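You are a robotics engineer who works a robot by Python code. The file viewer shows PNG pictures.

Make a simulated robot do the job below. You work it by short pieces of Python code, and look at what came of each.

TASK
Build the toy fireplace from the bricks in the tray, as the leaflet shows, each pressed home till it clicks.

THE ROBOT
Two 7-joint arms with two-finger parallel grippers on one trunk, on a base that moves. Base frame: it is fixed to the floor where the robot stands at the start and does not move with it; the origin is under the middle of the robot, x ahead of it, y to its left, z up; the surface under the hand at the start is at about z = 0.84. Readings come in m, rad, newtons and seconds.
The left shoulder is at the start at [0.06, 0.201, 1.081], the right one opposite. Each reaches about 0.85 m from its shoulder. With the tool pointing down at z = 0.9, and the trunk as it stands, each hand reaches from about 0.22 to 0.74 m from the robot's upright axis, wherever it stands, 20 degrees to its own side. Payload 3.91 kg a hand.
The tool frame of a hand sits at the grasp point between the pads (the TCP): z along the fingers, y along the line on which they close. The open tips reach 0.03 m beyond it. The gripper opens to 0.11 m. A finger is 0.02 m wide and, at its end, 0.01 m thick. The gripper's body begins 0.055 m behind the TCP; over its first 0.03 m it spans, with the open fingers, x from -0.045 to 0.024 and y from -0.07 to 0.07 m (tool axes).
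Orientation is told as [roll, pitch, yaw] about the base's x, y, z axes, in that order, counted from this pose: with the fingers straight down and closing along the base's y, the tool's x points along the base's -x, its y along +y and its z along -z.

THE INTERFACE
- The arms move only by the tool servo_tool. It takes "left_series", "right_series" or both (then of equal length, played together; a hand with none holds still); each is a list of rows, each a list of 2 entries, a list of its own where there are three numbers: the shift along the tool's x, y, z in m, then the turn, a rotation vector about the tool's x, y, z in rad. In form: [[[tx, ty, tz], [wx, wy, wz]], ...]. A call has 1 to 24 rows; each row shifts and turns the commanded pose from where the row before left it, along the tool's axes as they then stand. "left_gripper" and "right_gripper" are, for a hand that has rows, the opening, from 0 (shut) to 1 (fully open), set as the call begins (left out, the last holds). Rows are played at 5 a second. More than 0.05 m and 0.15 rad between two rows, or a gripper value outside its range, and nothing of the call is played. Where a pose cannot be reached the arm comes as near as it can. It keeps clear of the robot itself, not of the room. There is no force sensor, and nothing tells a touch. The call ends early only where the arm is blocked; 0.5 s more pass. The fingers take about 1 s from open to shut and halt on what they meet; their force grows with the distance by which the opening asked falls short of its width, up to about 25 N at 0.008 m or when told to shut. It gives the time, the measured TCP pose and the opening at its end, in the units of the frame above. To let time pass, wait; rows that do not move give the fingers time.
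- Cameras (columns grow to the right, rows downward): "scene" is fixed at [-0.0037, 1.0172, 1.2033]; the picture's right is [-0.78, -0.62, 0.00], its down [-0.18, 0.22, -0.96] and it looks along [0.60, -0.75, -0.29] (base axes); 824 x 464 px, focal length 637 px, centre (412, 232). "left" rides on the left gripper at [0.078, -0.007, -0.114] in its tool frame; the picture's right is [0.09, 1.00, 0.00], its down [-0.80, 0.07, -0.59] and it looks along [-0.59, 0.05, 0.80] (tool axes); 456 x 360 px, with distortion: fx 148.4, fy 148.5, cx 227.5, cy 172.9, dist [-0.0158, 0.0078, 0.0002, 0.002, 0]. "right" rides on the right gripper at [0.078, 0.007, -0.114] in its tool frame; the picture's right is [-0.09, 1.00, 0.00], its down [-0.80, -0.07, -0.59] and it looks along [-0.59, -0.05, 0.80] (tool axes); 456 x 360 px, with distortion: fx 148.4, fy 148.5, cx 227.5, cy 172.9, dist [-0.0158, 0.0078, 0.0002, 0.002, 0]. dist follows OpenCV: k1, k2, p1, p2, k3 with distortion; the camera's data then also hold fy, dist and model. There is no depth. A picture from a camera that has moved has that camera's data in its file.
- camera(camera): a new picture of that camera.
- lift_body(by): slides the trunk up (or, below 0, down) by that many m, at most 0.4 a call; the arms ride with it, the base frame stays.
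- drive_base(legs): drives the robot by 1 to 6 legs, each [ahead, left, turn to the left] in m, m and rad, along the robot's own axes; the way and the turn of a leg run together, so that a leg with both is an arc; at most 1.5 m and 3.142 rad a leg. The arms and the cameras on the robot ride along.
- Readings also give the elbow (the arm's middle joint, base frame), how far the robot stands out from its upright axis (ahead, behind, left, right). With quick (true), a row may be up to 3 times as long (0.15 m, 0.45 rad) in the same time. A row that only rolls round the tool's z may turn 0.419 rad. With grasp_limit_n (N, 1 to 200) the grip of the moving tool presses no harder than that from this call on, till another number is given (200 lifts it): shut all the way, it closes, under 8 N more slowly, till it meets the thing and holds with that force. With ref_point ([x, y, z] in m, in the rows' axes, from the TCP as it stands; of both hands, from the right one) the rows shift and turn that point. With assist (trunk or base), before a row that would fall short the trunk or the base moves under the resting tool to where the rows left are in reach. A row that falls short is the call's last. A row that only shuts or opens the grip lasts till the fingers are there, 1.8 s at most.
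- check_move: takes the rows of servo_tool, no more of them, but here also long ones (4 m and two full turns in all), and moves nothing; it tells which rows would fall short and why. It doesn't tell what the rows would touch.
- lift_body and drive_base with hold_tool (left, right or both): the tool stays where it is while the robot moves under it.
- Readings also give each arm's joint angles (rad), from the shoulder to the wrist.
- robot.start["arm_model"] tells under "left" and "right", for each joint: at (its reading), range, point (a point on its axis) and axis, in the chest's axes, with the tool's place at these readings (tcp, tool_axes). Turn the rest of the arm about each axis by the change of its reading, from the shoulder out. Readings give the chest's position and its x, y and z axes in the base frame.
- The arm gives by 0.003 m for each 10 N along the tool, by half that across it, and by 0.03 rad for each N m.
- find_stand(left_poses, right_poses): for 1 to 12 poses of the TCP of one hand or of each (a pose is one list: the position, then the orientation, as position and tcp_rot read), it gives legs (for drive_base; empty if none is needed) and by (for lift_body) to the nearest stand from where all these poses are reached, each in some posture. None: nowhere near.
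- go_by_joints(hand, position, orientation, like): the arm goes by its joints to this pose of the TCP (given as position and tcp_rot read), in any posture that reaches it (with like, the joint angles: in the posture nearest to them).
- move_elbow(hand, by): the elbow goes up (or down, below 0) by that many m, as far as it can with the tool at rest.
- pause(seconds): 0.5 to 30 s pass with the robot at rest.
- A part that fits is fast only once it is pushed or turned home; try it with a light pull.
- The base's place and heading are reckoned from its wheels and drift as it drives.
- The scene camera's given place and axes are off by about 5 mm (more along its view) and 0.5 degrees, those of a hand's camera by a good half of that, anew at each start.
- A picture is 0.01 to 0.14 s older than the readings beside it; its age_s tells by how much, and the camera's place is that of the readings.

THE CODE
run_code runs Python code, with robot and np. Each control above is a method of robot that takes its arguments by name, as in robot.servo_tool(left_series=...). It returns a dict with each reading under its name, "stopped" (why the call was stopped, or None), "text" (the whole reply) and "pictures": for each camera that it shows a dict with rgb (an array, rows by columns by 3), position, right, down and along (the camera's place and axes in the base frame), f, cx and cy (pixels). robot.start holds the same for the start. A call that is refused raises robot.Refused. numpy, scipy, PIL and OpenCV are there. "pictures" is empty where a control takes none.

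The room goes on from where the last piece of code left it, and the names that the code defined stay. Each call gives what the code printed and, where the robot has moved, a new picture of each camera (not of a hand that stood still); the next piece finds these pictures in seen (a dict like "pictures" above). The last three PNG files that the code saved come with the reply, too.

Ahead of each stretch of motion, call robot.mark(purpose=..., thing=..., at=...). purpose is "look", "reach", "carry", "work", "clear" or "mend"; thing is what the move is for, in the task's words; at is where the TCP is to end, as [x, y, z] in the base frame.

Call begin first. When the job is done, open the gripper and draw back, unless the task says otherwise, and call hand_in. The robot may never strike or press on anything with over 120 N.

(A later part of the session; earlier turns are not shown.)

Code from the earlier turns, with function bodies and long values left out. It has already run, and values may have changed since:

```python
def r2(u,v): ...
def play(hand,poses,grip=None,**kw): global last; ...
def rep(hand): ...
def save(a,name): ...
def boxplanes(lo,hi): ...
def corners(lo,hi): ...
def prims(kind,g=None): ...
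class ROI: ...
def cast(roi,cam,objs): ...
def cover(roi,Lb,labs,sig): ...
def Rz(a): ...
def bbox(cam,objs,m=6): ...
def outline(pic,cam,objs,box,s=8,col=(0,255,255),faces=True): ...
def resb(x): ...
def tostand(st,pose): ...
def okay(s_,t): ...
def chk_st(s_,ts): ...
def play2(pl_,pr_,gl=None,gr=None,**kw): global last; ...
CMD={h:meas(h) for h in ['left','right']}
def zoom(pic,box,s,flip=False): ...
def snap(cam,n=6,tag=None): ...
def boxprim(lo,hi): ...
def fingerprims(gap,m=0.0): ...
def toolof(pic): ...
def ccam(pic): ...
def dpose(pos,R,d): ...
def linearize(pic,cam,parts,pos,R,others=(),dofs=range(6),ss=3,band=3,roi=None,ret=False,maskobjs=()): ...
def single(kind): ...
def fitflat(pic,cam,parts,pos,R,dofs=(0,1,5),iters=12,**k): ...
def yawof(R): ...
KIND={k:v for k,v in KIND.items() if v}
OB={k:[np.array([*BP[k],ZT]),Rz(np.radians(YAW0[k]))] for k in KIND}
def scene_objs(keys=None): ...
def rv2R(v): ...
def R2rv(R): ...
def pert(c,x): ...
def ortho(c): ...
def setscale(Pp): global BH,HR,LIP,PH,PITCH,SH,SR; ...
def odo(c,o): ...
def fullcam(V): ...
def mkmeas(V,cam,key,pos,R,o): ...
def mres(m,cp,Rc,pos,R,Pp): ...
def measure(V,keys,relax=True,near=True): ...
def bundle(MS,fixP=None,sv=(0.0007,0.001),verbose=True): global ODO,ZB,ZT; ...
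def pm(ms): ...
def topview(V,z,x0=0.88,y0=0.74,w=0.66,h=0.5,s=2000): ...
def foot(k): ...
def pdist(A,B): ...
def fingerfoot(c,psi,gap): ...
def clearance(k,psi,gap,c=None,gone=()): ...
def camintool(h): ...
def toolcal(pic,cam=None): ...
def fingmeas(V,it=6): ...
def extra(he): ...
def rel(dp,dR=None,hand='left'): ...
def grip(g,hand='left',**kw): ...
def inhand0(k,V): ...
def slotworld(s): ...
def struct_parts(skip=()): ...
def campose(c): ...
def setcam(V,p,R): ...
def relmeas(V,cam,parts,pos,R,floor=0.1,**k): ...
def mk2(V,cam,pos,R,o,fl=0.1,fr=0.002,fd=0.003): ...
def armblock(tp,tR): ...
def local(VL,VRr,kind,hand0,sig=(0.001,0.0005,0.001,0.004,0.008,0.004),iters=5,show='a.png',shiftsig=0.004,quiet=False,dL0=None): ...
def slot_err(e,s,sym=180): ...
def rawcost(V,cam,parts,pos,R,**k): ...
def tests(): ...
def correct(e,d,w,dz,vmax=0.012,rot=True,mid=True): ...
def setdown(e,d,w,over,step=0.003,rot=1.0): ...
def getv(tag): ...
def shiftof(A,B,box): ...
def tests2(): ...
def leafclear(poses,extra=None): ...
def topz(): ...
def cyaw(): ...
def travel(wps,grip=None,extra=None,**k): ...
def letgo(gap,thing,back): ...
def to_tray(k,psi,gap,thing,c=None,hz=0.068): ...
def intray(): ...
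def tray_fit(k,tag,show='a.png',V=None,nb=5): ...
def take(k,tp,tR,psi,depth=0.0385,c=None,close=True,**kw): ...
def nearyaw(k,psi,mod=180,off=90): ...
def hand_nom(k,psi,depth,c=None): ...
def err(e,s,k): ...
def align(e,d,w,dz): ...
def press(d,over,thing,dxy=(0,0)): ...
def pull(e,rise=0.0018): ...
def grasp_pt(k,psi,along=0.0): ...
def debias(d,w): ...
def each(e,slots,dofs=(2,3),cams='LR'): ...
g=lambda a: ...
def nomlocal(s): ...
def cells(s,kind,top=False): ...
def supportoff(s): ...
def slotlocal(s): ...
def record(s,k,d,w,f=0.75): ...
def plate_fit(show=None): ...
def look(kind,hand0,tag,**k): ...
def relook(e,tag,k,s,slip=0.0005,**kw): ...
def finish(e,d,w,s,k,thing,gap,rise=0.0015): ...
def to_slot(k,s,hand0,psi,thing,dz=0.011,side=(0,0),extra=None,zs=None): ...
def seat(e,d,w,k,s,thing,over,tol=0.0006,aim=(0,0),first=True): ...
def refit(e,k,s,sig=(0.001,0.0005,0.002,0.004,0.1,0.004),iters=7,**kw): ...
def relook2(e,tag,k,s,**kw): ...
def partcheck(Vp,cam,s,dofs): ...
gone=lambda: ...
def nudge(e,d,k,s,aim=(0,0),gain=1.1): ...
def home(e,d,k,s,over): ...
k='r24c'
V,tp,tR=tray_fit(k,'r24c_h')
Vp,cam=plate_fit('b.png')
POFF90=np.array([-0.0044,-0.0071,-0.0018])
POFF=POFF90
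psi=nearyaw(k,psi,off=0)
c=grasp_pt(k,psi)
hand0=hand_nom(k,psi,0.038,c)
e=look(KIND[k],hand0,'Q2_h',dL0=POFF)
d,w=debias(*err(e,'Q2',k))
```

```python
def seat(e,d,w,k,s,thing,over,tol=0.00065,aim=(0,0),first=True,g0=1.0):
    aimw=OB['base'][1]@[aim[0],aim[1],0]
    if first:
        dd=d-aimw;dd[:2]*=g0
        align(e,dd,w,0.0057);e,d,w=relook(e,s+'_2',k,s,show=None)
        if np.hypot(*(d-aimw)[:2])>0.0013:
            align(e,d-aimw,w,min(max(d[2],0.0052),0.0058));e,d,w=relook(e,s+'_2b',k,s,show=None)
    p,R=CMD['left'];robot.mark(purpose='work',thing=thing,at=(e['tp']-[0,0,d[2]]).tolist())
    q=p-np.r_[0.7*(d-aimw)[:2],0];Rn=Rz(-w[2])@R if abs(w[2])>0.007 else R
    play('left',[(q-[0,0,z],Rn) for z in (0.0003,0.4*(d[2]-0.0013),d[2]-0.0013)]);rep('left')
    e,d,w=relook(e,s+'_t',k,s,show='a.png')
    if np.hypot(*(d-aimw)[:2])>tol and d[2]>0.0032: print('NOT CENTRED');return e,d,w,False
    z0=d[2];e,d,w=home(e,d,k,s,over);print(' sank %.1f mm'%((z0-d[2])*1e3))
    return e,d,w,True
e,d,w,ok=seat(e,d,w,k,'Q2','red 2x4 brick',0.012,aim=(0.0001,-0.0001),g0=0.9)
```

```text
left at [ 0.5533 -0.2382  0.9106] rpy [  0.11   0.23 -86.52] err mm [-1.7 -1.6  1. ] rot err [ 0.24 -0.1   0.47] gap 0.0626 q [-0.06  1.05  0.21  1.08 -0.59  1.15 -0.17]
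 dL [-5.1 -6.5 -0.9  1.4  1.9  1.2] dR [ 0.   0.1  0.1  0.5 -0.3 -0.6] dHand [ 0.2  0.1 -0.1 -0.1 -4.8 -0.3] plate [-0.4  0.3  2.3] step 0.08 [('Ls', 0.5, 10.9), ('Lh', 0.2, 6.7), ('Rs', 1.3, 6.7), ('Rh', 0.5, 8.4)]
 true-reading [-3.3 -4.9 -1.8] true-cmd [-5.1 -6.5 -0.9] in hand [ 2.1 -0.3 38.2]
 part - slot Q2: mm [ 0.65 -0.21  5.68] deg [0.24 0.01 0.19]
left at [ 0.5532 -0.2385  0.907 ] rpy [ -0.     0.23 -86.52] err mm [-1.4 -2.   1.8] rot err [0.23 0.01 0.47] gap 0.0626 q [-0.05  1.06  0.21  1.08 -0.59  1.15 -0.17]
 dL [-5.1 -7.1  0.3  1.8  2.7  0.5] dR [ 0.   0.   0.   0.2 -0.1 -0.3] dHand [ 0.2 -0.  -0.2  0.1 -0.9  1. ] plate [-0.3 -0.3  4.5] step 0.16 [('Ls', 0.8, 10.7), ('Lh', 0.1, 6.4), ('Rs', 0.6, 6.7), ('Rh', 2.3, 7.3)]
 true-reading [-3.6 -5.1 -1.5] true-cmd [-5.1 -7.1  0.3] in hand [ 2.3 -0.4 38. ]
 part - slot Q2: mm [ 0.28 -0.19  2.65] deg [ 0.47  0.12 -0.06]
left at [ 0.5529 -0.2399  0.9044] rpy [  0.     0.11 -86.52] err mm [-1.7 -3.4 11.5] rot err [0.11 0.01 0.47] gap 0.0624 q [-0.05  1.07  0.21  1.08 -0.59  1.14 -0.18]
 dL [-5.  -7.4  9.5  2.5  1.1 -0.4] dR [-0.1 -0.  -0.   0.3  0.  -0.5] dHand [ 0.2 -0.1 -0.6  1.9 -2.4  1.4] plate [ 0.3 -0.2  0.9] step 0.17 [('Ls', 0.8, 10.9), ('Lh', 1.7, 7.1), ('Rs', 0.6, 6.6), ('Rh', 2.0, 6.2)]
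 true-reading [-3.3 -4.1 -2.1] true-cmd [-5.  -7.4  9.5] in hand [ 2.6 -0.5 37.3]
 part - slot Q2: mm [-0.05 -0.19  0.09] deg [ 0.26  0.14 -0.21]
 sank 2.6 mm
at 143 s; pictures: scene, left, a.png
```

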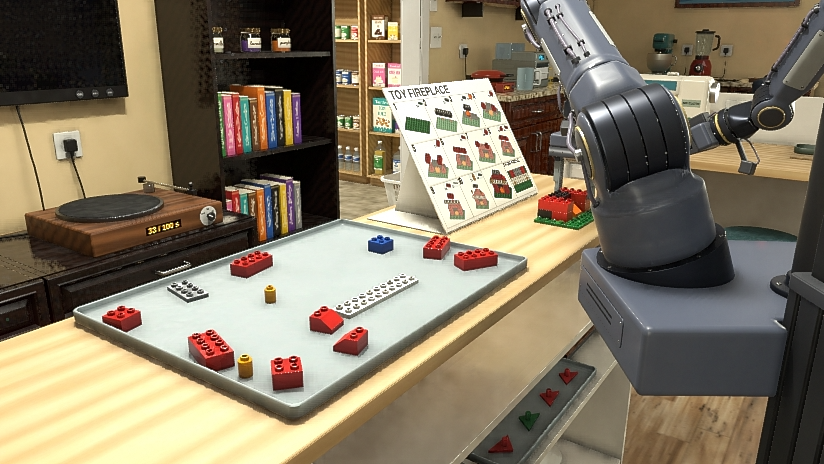

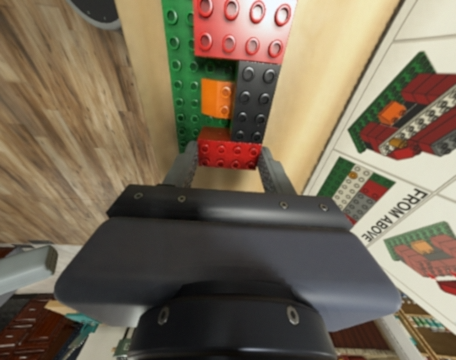

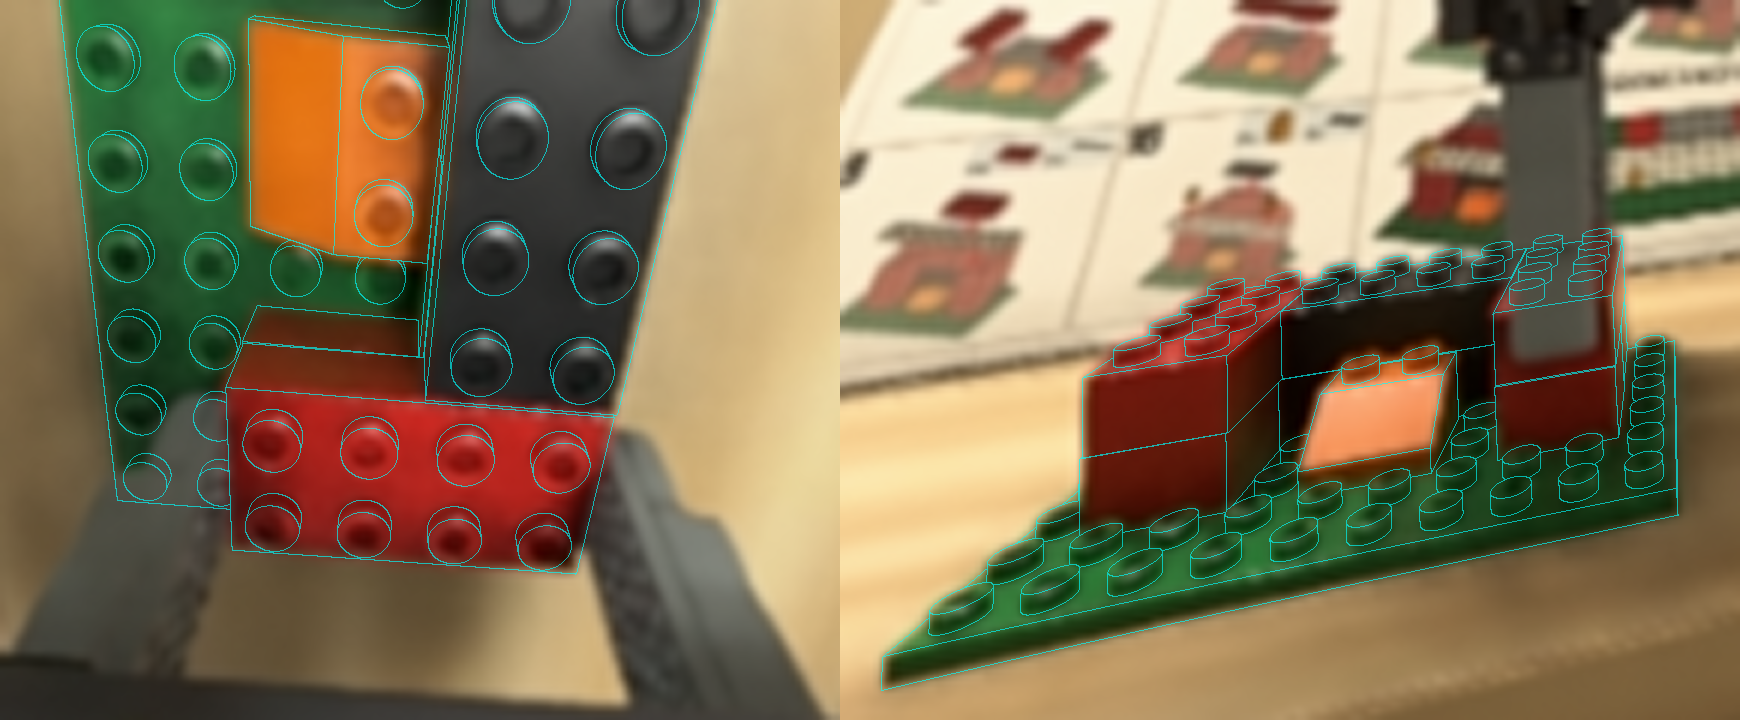

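```python
finish(e,d,w,'Q2',k,'red 2x4 brick',0.073,rise=0.0022)
k='r24d';psi=nearyaw(k,-70);print(psi,clearance(k,psi,0.046,gone=gone()))
TOFF=np.array([-0.0025,-0.0035,-0.0012])
to_tray(k,psi,0.043,'red 2x4 brick',c=grasp_pt(k,psi))
V,tp,tR=tray_fit(k,'r24d_h');Vp,cam=plate_fit();partcheck(Vp,cam,'Q2',(1,2,3,4))
save(g(zoom(Vp,(245,35,400,150),8,True)),'b.png')
```

```text
left at [ 0.5558 -0.2386  0.9071] rpy [  0.11   0.11 -86.52] err mm [ 1.2 -2.1  0.4] rot err [ 0.12 -0.11  0.47] gap 0.0626 q [-0.05  1.06  0.21  1.08 -0.59  1.14 -0.17]
 PULL: hand rose 2.7 mm; plate rose 1.8 mm (right cam); plate moved against hand [-0.01 -0.01 -0.08]
 as built Q2 [ 0.44 -0.42  4.37]
left at [ 0.5542 -0.2378  0.9046] rpy [ -0.     0.23 -86.52] err mm [-0.4 -1.3  0.6] rot err [0.23 0.01 0.47] gap 0.0724 q [-0.05  1.06  0.21  1.09 -0.59  1.14 -0.17]
-67.78668215266819 [('r24a', 32.8), ('blue', 41.5)]
 rows 13 leaflet clearance 0.05
left at [0.5986 0.1905 0.9153] rpy [ -0.06   0.06 -67.49] err mm [-2.6 -0.8  1.6] rot err [0.03 0.07 0.29] gap 0.0426 q [ 0.67  0.26 -0.    2.06 -0.46  0.65 -0.62]
 dv [-3.   0.7  3.5  0.1  0.4 -0.2] r24d moved [-0.2 -0.1 -2.2] [('r24d', 1), ('r24a', 1), ('blue', 1)] true-cmd [-3.3 -3.1 -0.4]
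 part in tool [ 1.1 -0.3 68.8] yaw 22.1 tool [  0.08   0.19 -67.45]
 plate [ 0.5309 -0.1934  0.8396] 3.16 moved [0.8 0.8 0. ] 7.0
 check Q2 [-0.63  0.   -0.65] [0.47 0.93 0.  ] 5.0
at 149 s; pictures: scene, left, a.png, b.png
```

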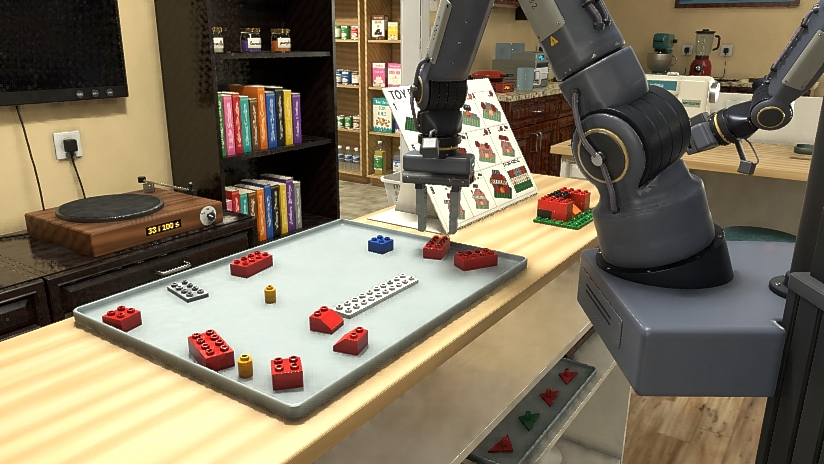

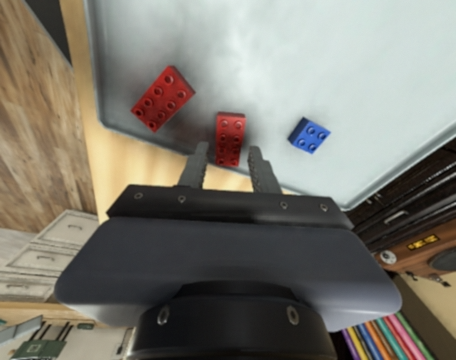

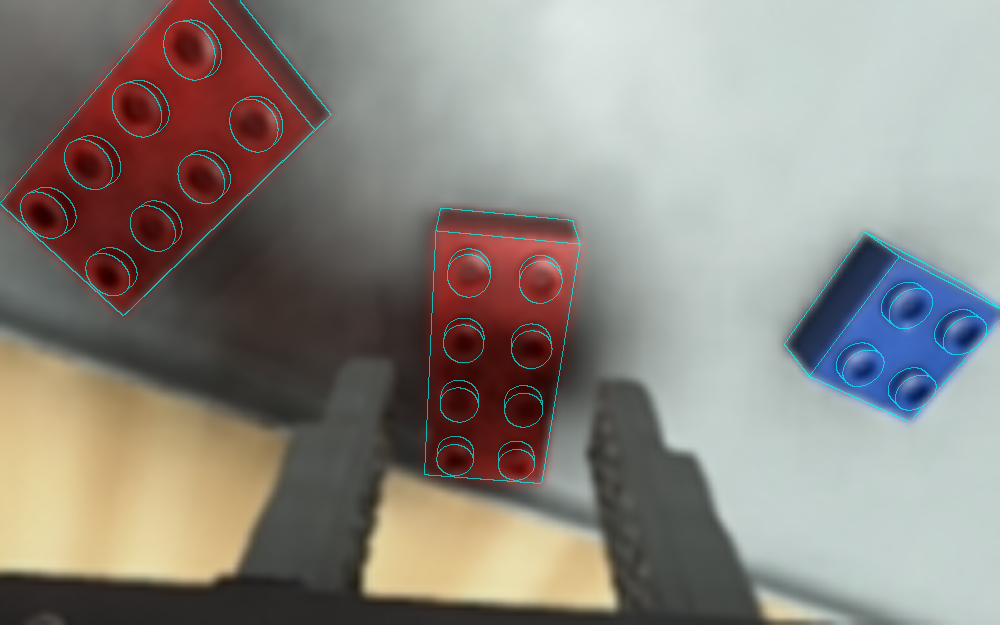

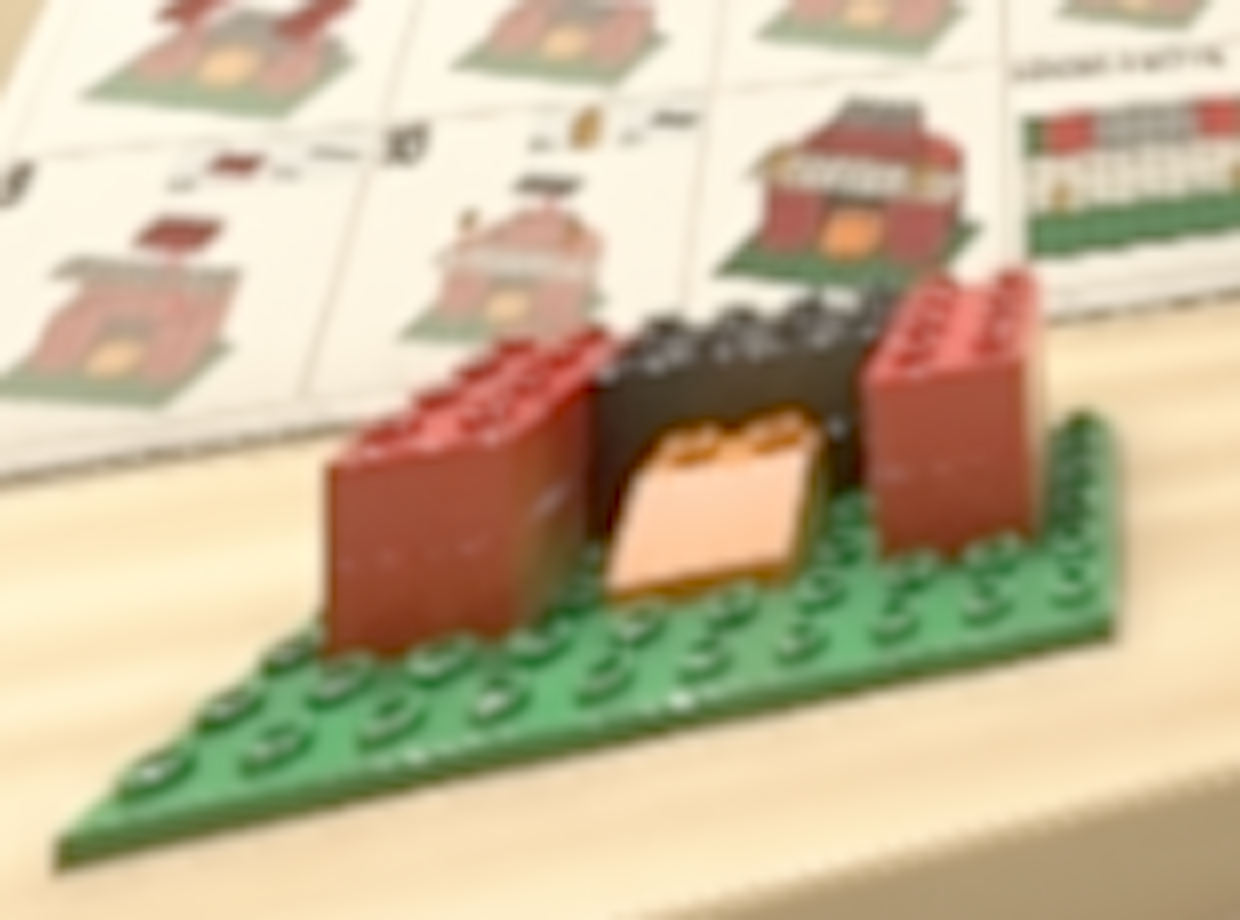

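```python
POFF90=np.array([-0.0048,-0.0071,-0.0014]);POFF=POFF90
psi=nearyaw(k,psi);c=grasp_pt(k,psi);take(k,tp,tR,psi,c=c,depth=0.0388)
hand0=hand_nom(k,psi,0.0383,c);print(supportoff('W1')*1e3)
to_slot(k,'W1',hand0,-90,'red 2x4 brick',side=(-0.001,0))
e=look(KIND[k],hand0,'W1_h',dL0=POFF);d,w=debias(*err(e,'W1',k))
```

```text
left at [0.6    0.1892 0.8842] rpy [ -0.11   0.11 -67.9 ] err mm [-1.8 -1.5  0. ] rot err [0.06 0.15 0.35] gap 0.0426 q [ 0.67  0.35 -0.03  2.06 -0.5   0.56 -0.59]
left at [0.6001 0.1897 0.8843] rpy [ -0.23   0.23 -67.9 ] err mm [-1.7 -1.   0.1] rot err [0.13 0.3  0.35] gap 0.0305 q [ 0.67  0.35 -0.03  2.06 -0.49  0.56 -0.6 ]
[ 0.395  -0.2801  7.0626]
 rows 12 leaflet clearance 0.052
left at [ 0.5644 -0.1581  0.9359] rpy [  0.11  -0.06 -86.34] err mm [-1.1 -2.8  1.3] rot err [-0.05 -0.12  0.29] gap 0.0305 q [ 0.06  0.82  0.22  1.4  -0.6   1.06 -0.19]
 dL [-5.1 -8.  -0.7 -1.2  2.   1.4] dR [ 0.1 -0.   0.   0.4 -0.2 -0.2] dHand [ 1.4 -0.1 -0.3  0.7  2.5 -1.1] plate [-0.6 -0.1 -0.7] step 0.16 [('Ls', 0.7, 5.7), ('Lh', 1.9, 8.4), ('Rs', 0.4, 5.0), ('Rh', 3.7, 11.8)]
 true-reading [-4.  -5.3 -2. ] true-cmd [-5.1 -8.  -0.7] in hand [ 3.4 -0.6 38. ]
 part - slot W1: mm [-0.89  0.63 12.  ] deg [0.24 0.1  0.29]
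at 154 s; pictures: scene, left, a.png
```

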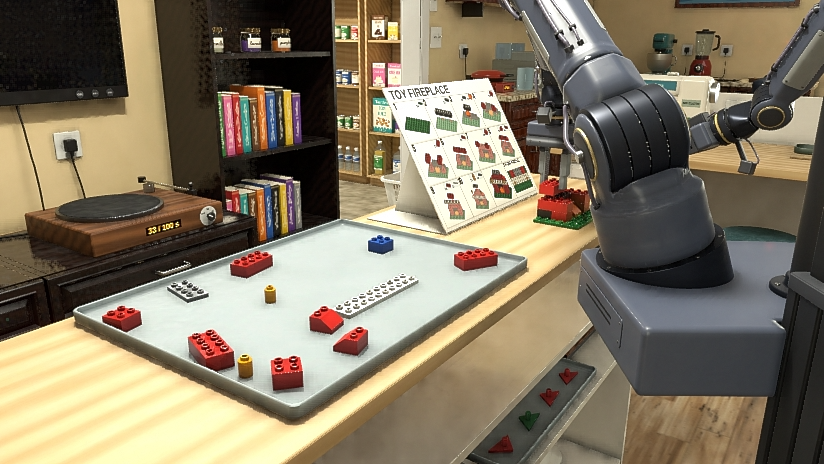

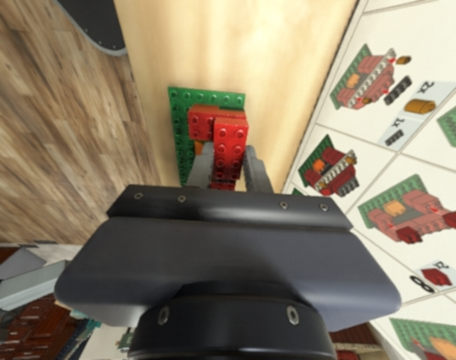

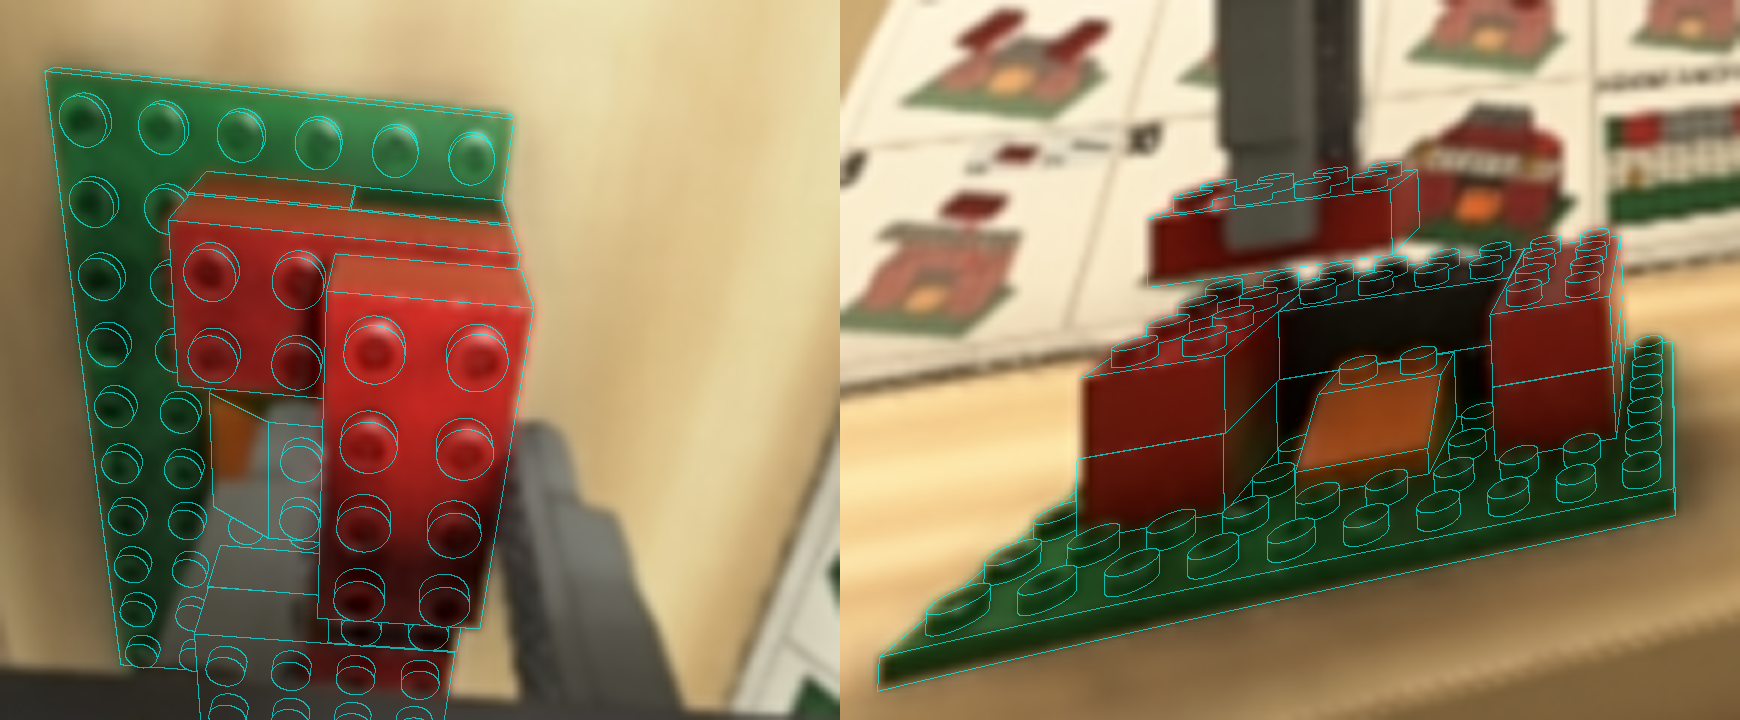

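```python
e,d,w,ok=seat(e,d,w,k,'W1','red 2x4 brick',0.012,aim=(0.0001,0.0001),g0=0.7)
```

```text
left at [ 0.5648 -0.1573  0.9285] rpy [  0.     0.06 -86.34] err mm [-1.4 -1.6  0.2] rot err [0.06 0.   0.29] gap 0.0305 q [ 0.06  0.83  0.22  1.4  -0.6   1.05 -0.18]
 dL [-5.5 -7.7 -0.7 -2.2  3.1  0.6] dR [ 0.  -0.2  0.   0.5  0.  -0.5] dHand [ 0.1  0.  -0.2 -0.2  8.8 -0.7] plate [-0.5 -0.2 -2.2] step 0.22 [('Ls', 2.2, 5.8), ('Lh', 0.8, 8.5), ('Rs', 0.2, 4.6), ('Rh', 2.6, 8.7)]
 true-reading [-4.1 -6.1 -0.9] true-cmd [-5.5 -7.7 -0.7] in hand [ 3.6 -0.6 37.7]
 part - slot W1: mm [-0.2   0.92  5.91] deg [0.59 0.16 0.34]
left at [ 0.5651 -0.1576  0.9262] rpy [  0.11  -0.06 -86.34] err mm [-1.4 -1.4  2.5] rot err [-0.05 -0.12  0.29] gap 0.0305 q [ 0.06  0.83  0.22  1.4  -0.6   1.04 -0.18]
 dL [-5.1 -7.4  1.4 -3.   2.3  0.3] dR [-0.  -0.1 -0.1  0.3 -0.  -0.1] dHand [ 0.1  0.  -0.   0.4  6.1 -1.1] plate [ 0.5 -0.3  7.2] step 0.06 [('Ls', 1.2, 5.6), ('Lh', 1.1, 8.5), ('Rs', 0.1, 4.7), ('Rh', 1.2, 8.7)]
 true-reading [-3.7 -6.  -1.1] true-cmd [-5.1 -7.4  1.4] in hand [ 3.6 -0.6 37.7]
 part - slot W1: mm [0.27 0.73 3.45] deg [ 0.24  0.13 -0.03]
NOT CENTRED
at 155 s; pictures: scene, left, a.png
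```

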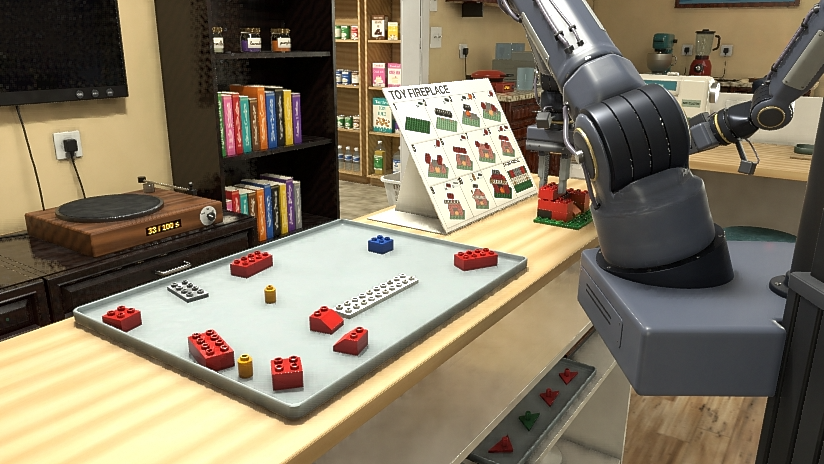

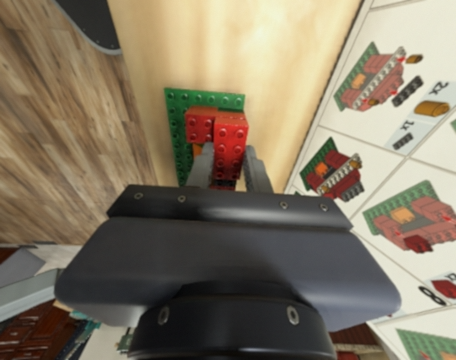

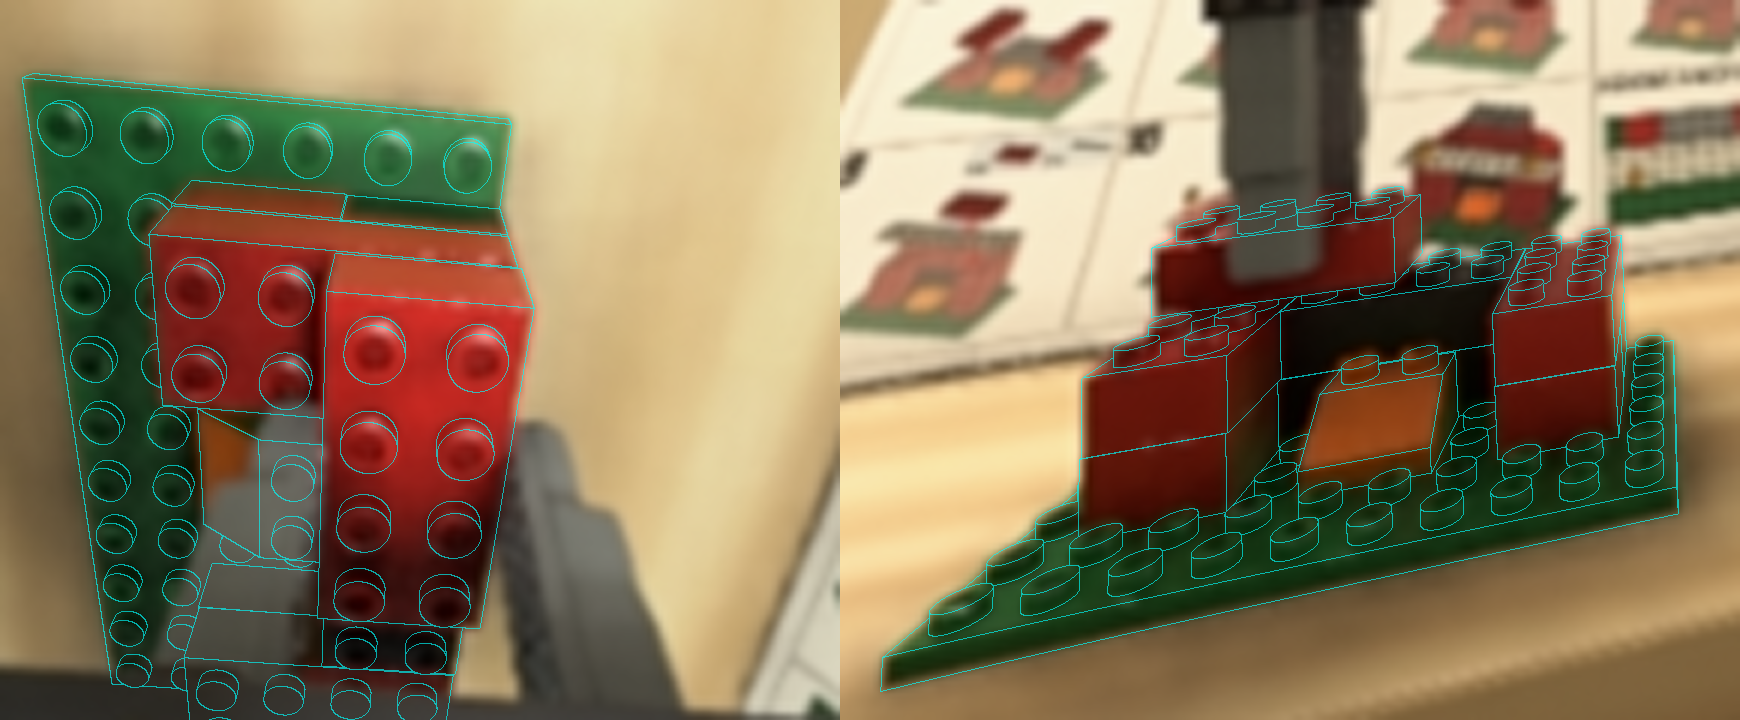

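```python
z0=d[2];e,d,w=home(e,d,k,'W1',0.012);print('sank',(z0-d[2])*1e3)
```

```text
left at [ 0.5654 -0.1578  0.9222] rpy [  0.23  -0.06 -86.23] err mm [-1.1 -1.6 10.5] rot err [-0.04 -0.23  0.4 ] gap 0.0305 q [ 0.06  0.84  0.22  1.4  -0.6   1.03 -0.18]
 dL [-4.9 -7.8 10.  -1.   2.5 -0.8] dR [ 0.  -0.1 -0.   0.2  0.3 -0.1] dHand [ 0.  -0.  -0.1  1.1  7.4 -0.8] plate [ 0.4 -0.1  0.6] step 0.16 [('Ls', 1.0, 5.4), ('Lh', 1.3, 8.1), ('Rs', 0.1, 4.7), ('Rh', 1.8, 8.4)]
 true-reading [-3.8 -6.2 -0.6] true-cmd [-4.9 -7.8 10. ] in hand [ 3.6 -0.6 37.6]
 part - slot W1: mm [0.26 0.5  0.08] deg [ 0.41 -0.08 -0.07]
sank 3.3763595963091086
at 156 s; pictures: scene, left, a.png
```

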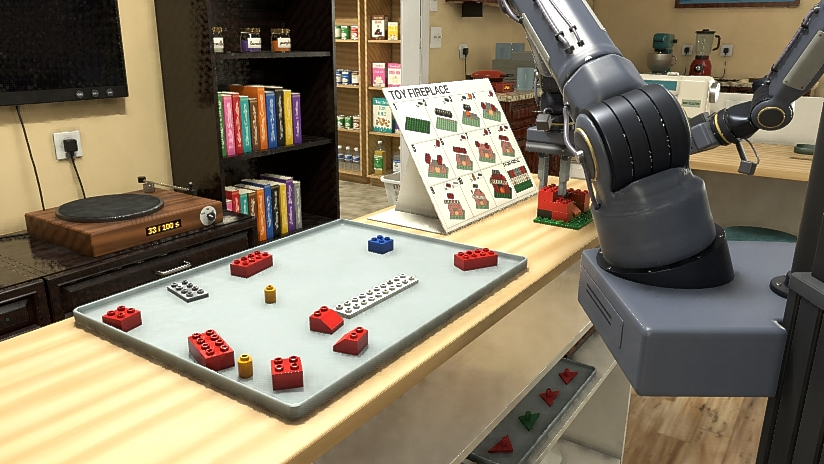

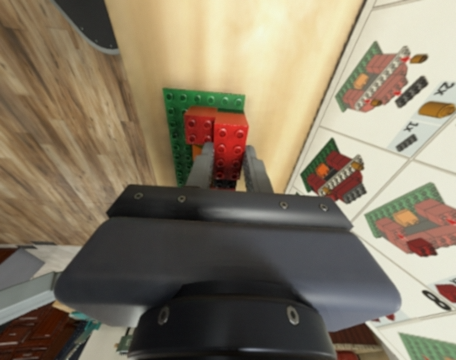

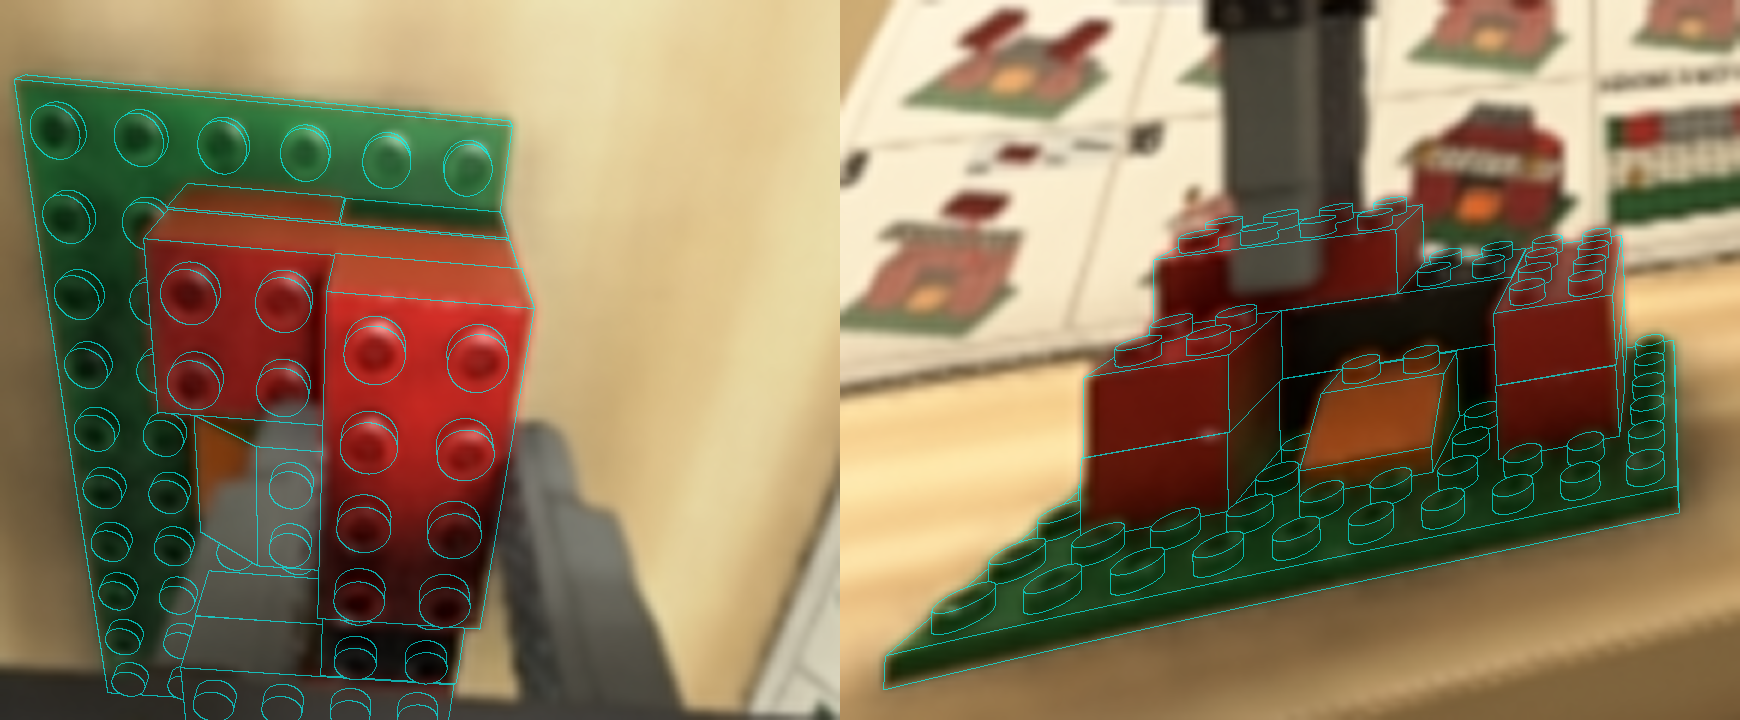

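```python
finish(e,d,w,'W1',k,'red 2x4 brick',0.043,rise=0.002)
k='r24a';psi=nearyaw(k,-110);print(psi,clearance(k,psi,0.046,gone=gone()),[f.round(3).tolist() for f in fingerfoot(OB[k][0],psi,0.046)])
to_tray(k,psi,0.043,'red 2x4 brick',c=grasp_pt(k,psi))
V,tp,tR=tray_fit(k,'r24a_h');Vp,cam=plate_fit();partcheck(Vp,cam,'W1',(2,3))
```

```text
left at [ 0.5658 -0.1592  0.927 ] rpy [  0.     0.17 -86.4 ] err mm [-0.7 -3.   1.2] rot err [0.17 0.01 0.23] gap 0.0305 q [ 0.06  0.84  0.22  1.39 -0.6   1.04 -0.19]
 PULL: hand rose 4.8 mm; plate rose 1.8 mm (right cam); plate moved against hand [ 0.02 -0.02 -0.06]
 as built W1 [0.59 0.09 4.62]
left at [ 0.565  -0.1584  0.923 ] rpy [  0.     0.17 -86.4 ] err mm [-1.5 -2.2  0.2] rot err [0.17 0.01 0.23] gap 0.0428 q [ 0.06  0.84  0.22  1.4  -0.6   1.04 -0.18]
-114.9665581116126 [('white', 108.7), ('blue', 120.8)] [[[0.53, 0.178], [0.539, 0.197], [0.549, 0.193], [0.54, 0.174]], [[0.488, 0.198], [0.497, 0.217], [0.487, 0.221], [0.478, 0.202]]]
 rows 11 leaflet clearance 0.079
left at [0.5124 0.1967 0.916 ] rpy [  -0.06    0.   -114.76] err mm [-3.1 -2.2  2.3] rot err [0.02 0.05 0.2 ] gap 0.0428 q [ 0.71  0.11  0.08  2.36 -0.58  0.54 -1.26]
 dv [-1.3  2.2  2.2 -1.6 -1.5 -0.1] r24a moved [ 0.2 -0.  20.6] [('r24a', 3), ('blue', 0)] true-cmd [-4.6 -5.   0.7]
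 part in tool [ 4.5  1.  69.8] yaw -23.8 tool [  -0.05   -0.13 -114.7 ]
 plate [ 0.5311 -0.1929  0.8396] 3.48 moved [0.5 1.2 0. ] 6.7
 check W1 [ 0.   -0.    0.56] [ 1.02  0.   -0.  ] 7.6
at 161 s; pictures: scene, left, a.png
```

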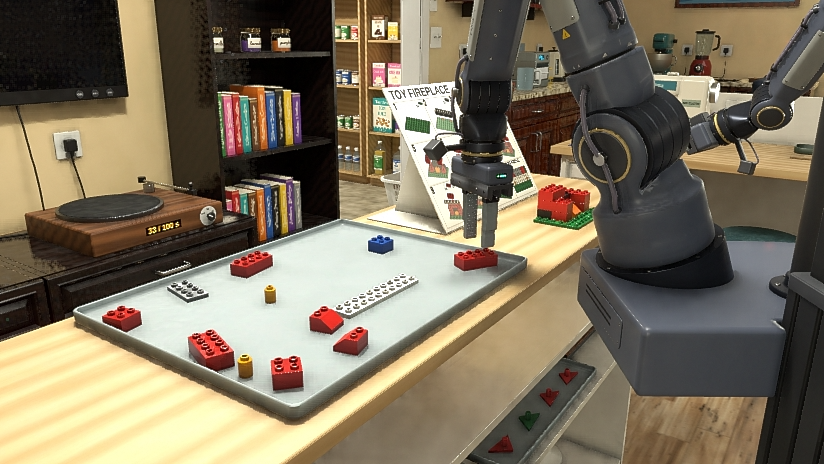

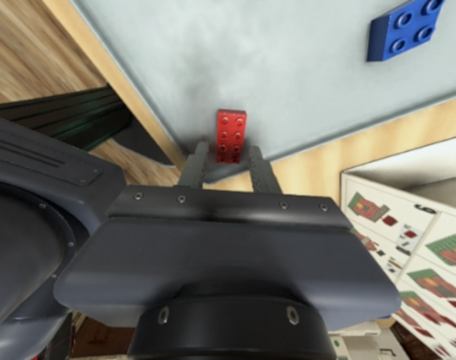

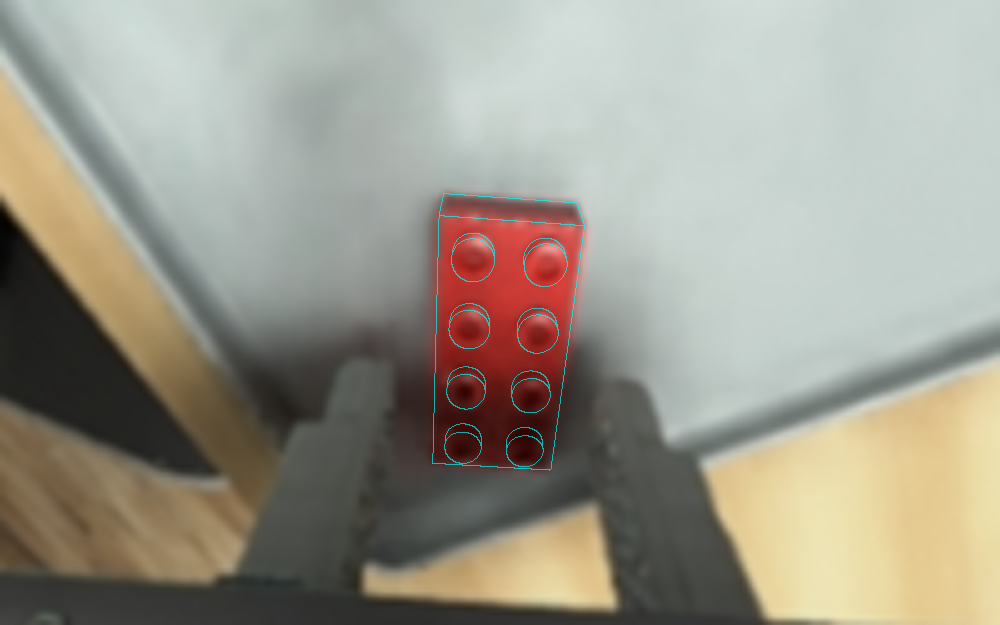

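```python
POFF=np.array([-0.005,-0.007,-0.001])
psi=nearyaw(k,psi);c=grasp_pt(k,psi);take(k,tp,tR,psi,c=c,depth=0.0388)
hand0=hand_nom(k,psi,0.0383,c);print(supportoff('W2')*1e3)
to_slot(k,'W2',hand0,-90,'red 2x4 brick',side=(-0.001,-0.0035))
e=look(KIND[k],hand0,'W2_h',dL0=POFF);d,w=debias(*err(e,'W2',k))
```

```text
left at [0.5146 0.1981 0.8844] rpy [  -0.23   -0.06 -114.02] err mm [-3.3 -2.3  1.3] rot err [0.04 0.23 0.03] gap 0.0428 q [ 0.7   0.23  0.02  2.36 -0.71  0.43 -1.14]
left at [0.5143 0.1985 0.8836] rpy [   0.06    0.17 -114.13] err mm [-3.6 -1.9  0.5] rot err [ 0.13 -0.12 -0.08] gap 0.0305 q [ 0.69  0.22  0.02  2.37 -0.72  0.42 -1.13]
[ 0.5932 -0.3081 -4.7151]
 rows 13 leaflet clearance 0.073
left at [ 0.5703 -0.2234  0.9353] rpy [  0.17  -0.06 -86.63] err mm [ 0.3 -2.   1.1] rot err [-0.05 -0.17  0.03] gap 0.0305 q [-0.02  0.99  0.24  1.1  -0.59  1.19 -0.2 ]
 dL [-4.5 -7.1 -0.5  1.1  2.1  0.2] dR [ 0.  -0.   0.   0.9 -0.1 -0.2] dHand [ 0.2 -0.1 -0.3  0.3  2.2  0.9] plate [-0.8 -0.3 -1.7] step 0.05 [('Ls', 0.5, 9.3), ('Lh', 0.2, 8.5), ('Rs', 0.7, 6.0), ('Rh', 0.1, 14.3)]
 true-reading [-4.7 -5.1 -1.6] true-cmd [-4.5 -7.1 -0.5] in hand [ 2.2 -0.6 38. ]
 part - slot W2: mm [ 0.39 -3.11 11.83] deg [ 0.31 -0.14  0.27]
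at 167 s; pictures: scene, left, a.png
```

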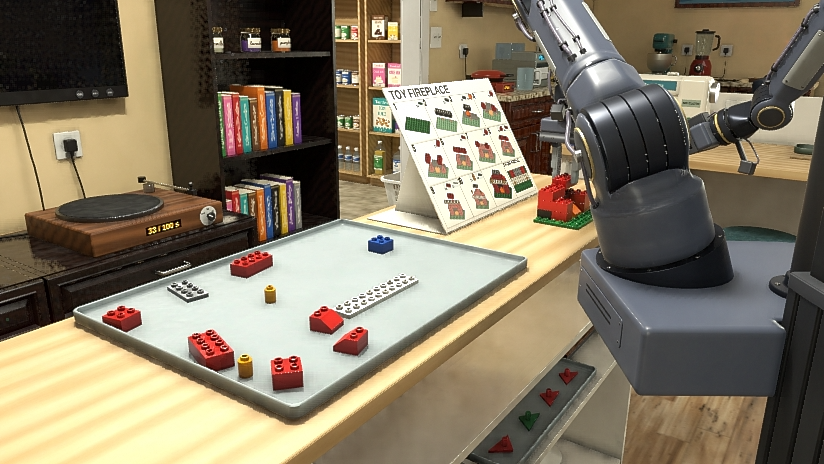

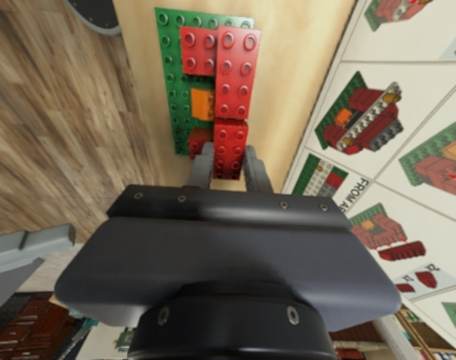

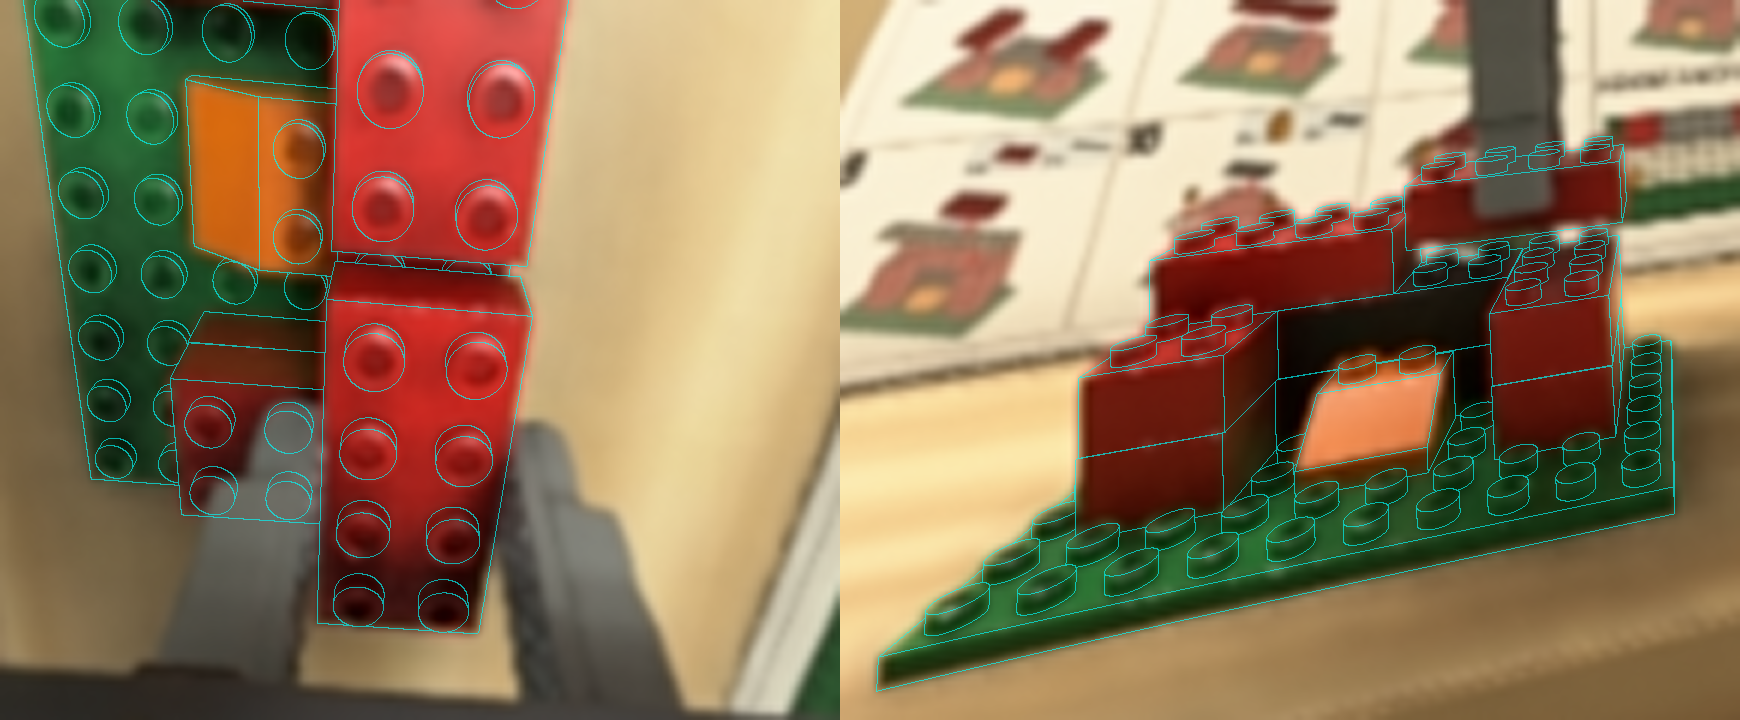

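```python
e,d,w,ok=seat(e,d,w,k,'W2','red 2x4 brick',0.012,aim=(0.0,0.0),g0=0.95)
```

```text
left at [ 0.5682 -0.2196  0.9293] rpy [  0.06  -0.06 -86.69] err mm [-1.3 -1.2  1.2] rot err [-0.05 -0.06 -0.03] gap 0.0305 q [-0.01  0.99  0.23  1.13 -0.6   1.17 -0.2 ]
 dL [-5.2 -6.8 -0.5  0.3  1.7  0.8] dR [ 0.  -0.1 -0.1  1.1 -0.2 -0.2] dHand [ 0.2 -0.  -0.1  0.9  2.4  0.8] plate [-0.2  0.2 -0.6] step 0.07 [('Ls', 0.4, 9.1), ('Lh', 0.2, 8.4), ('Rs', 0.9, 5.5), ('Rh', 2.9, 8.4)]
 true-reading [-3.9 -5.6 -1.7] true-cmd [-5.2 -6.8 -0.5] in hand [ 2.3 -0.6 37.9]
 part - slot W2: mm [-0.51  0.18  5.83] deg [ 0.29 -0.06  0.22]
left at [ 0.5686 -0.2213  0.9274] rpy [  0.23  -0.11 -86.57] err mm [-1.2 -2.8  3.8] rot err [-0.1  -0.24  0.08] gap 0.0305 q [-0.01  0.99  0.23  1.13 -0.6   1.16 -0.2 ]
 dL [-5.2 -7.4  2.   2.4  1.4  0.5] dR [-0.   0.  -0.   0.7 -0.2 -0.4] dHand [ 0.1  0.  -0.1  0.6  6.4  0.5] plate [ 0.5 -0.4  1.8] step 0.1 [('Ls', 0.4, 9.5), ('Lh', 0.1, 8.8), ('Rs', 1.1, 5.8), ('Rh', 2.1, 8.3)]
 true-reading [-3.9 -4.6 -1.8] true-cmd [-5.2 -7.4  2. ] in hand [ 2.4 -0.6 37.8]
 part - slot W2: mm [-0.62 -0.12  3.86] deg [ 0.46 -0.22  0.27]
left at [ 0.5692 -0.2212  0.924 ] rpy [  0.23   0.   -86.46] err mm [-0.6 -2.7 12.3] rot err [ 0.01 -0.23  0.2 ] gap 0.0305 q [-0.01  1.    0.23  1.12 -0.6   1.16 -0.2 ]
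 dL [-4.3 -7.5  9.4  0.4  1.7  1.4] dR [ 0.   0.1 -0.   0.3 -0.3 -0.1] dHand [ 0.1 -0.  -0.2  0.6  6.8  1.3] plate [ 0.2 -0.3 -3.1] step 0.04 [('Ls', 0.4, 9.0), ('Lh', 0.5, 8.7), ('Rs', 0.8, 5.8), ('Rh', 5.6, 8.4)]
 true-reading [-3.7 -4.8 -2.8] true-cmd [-4.3 -7.5  9.4] in hand [ 2.5 -0.6 37.6]
 part - slot W2: mm [ 0.05  0.23 -0.38] deg [ 0.48 -0.13  0.51]
 sank 4.2 mm
at 170 s; pictures: scene, left, a.png
```

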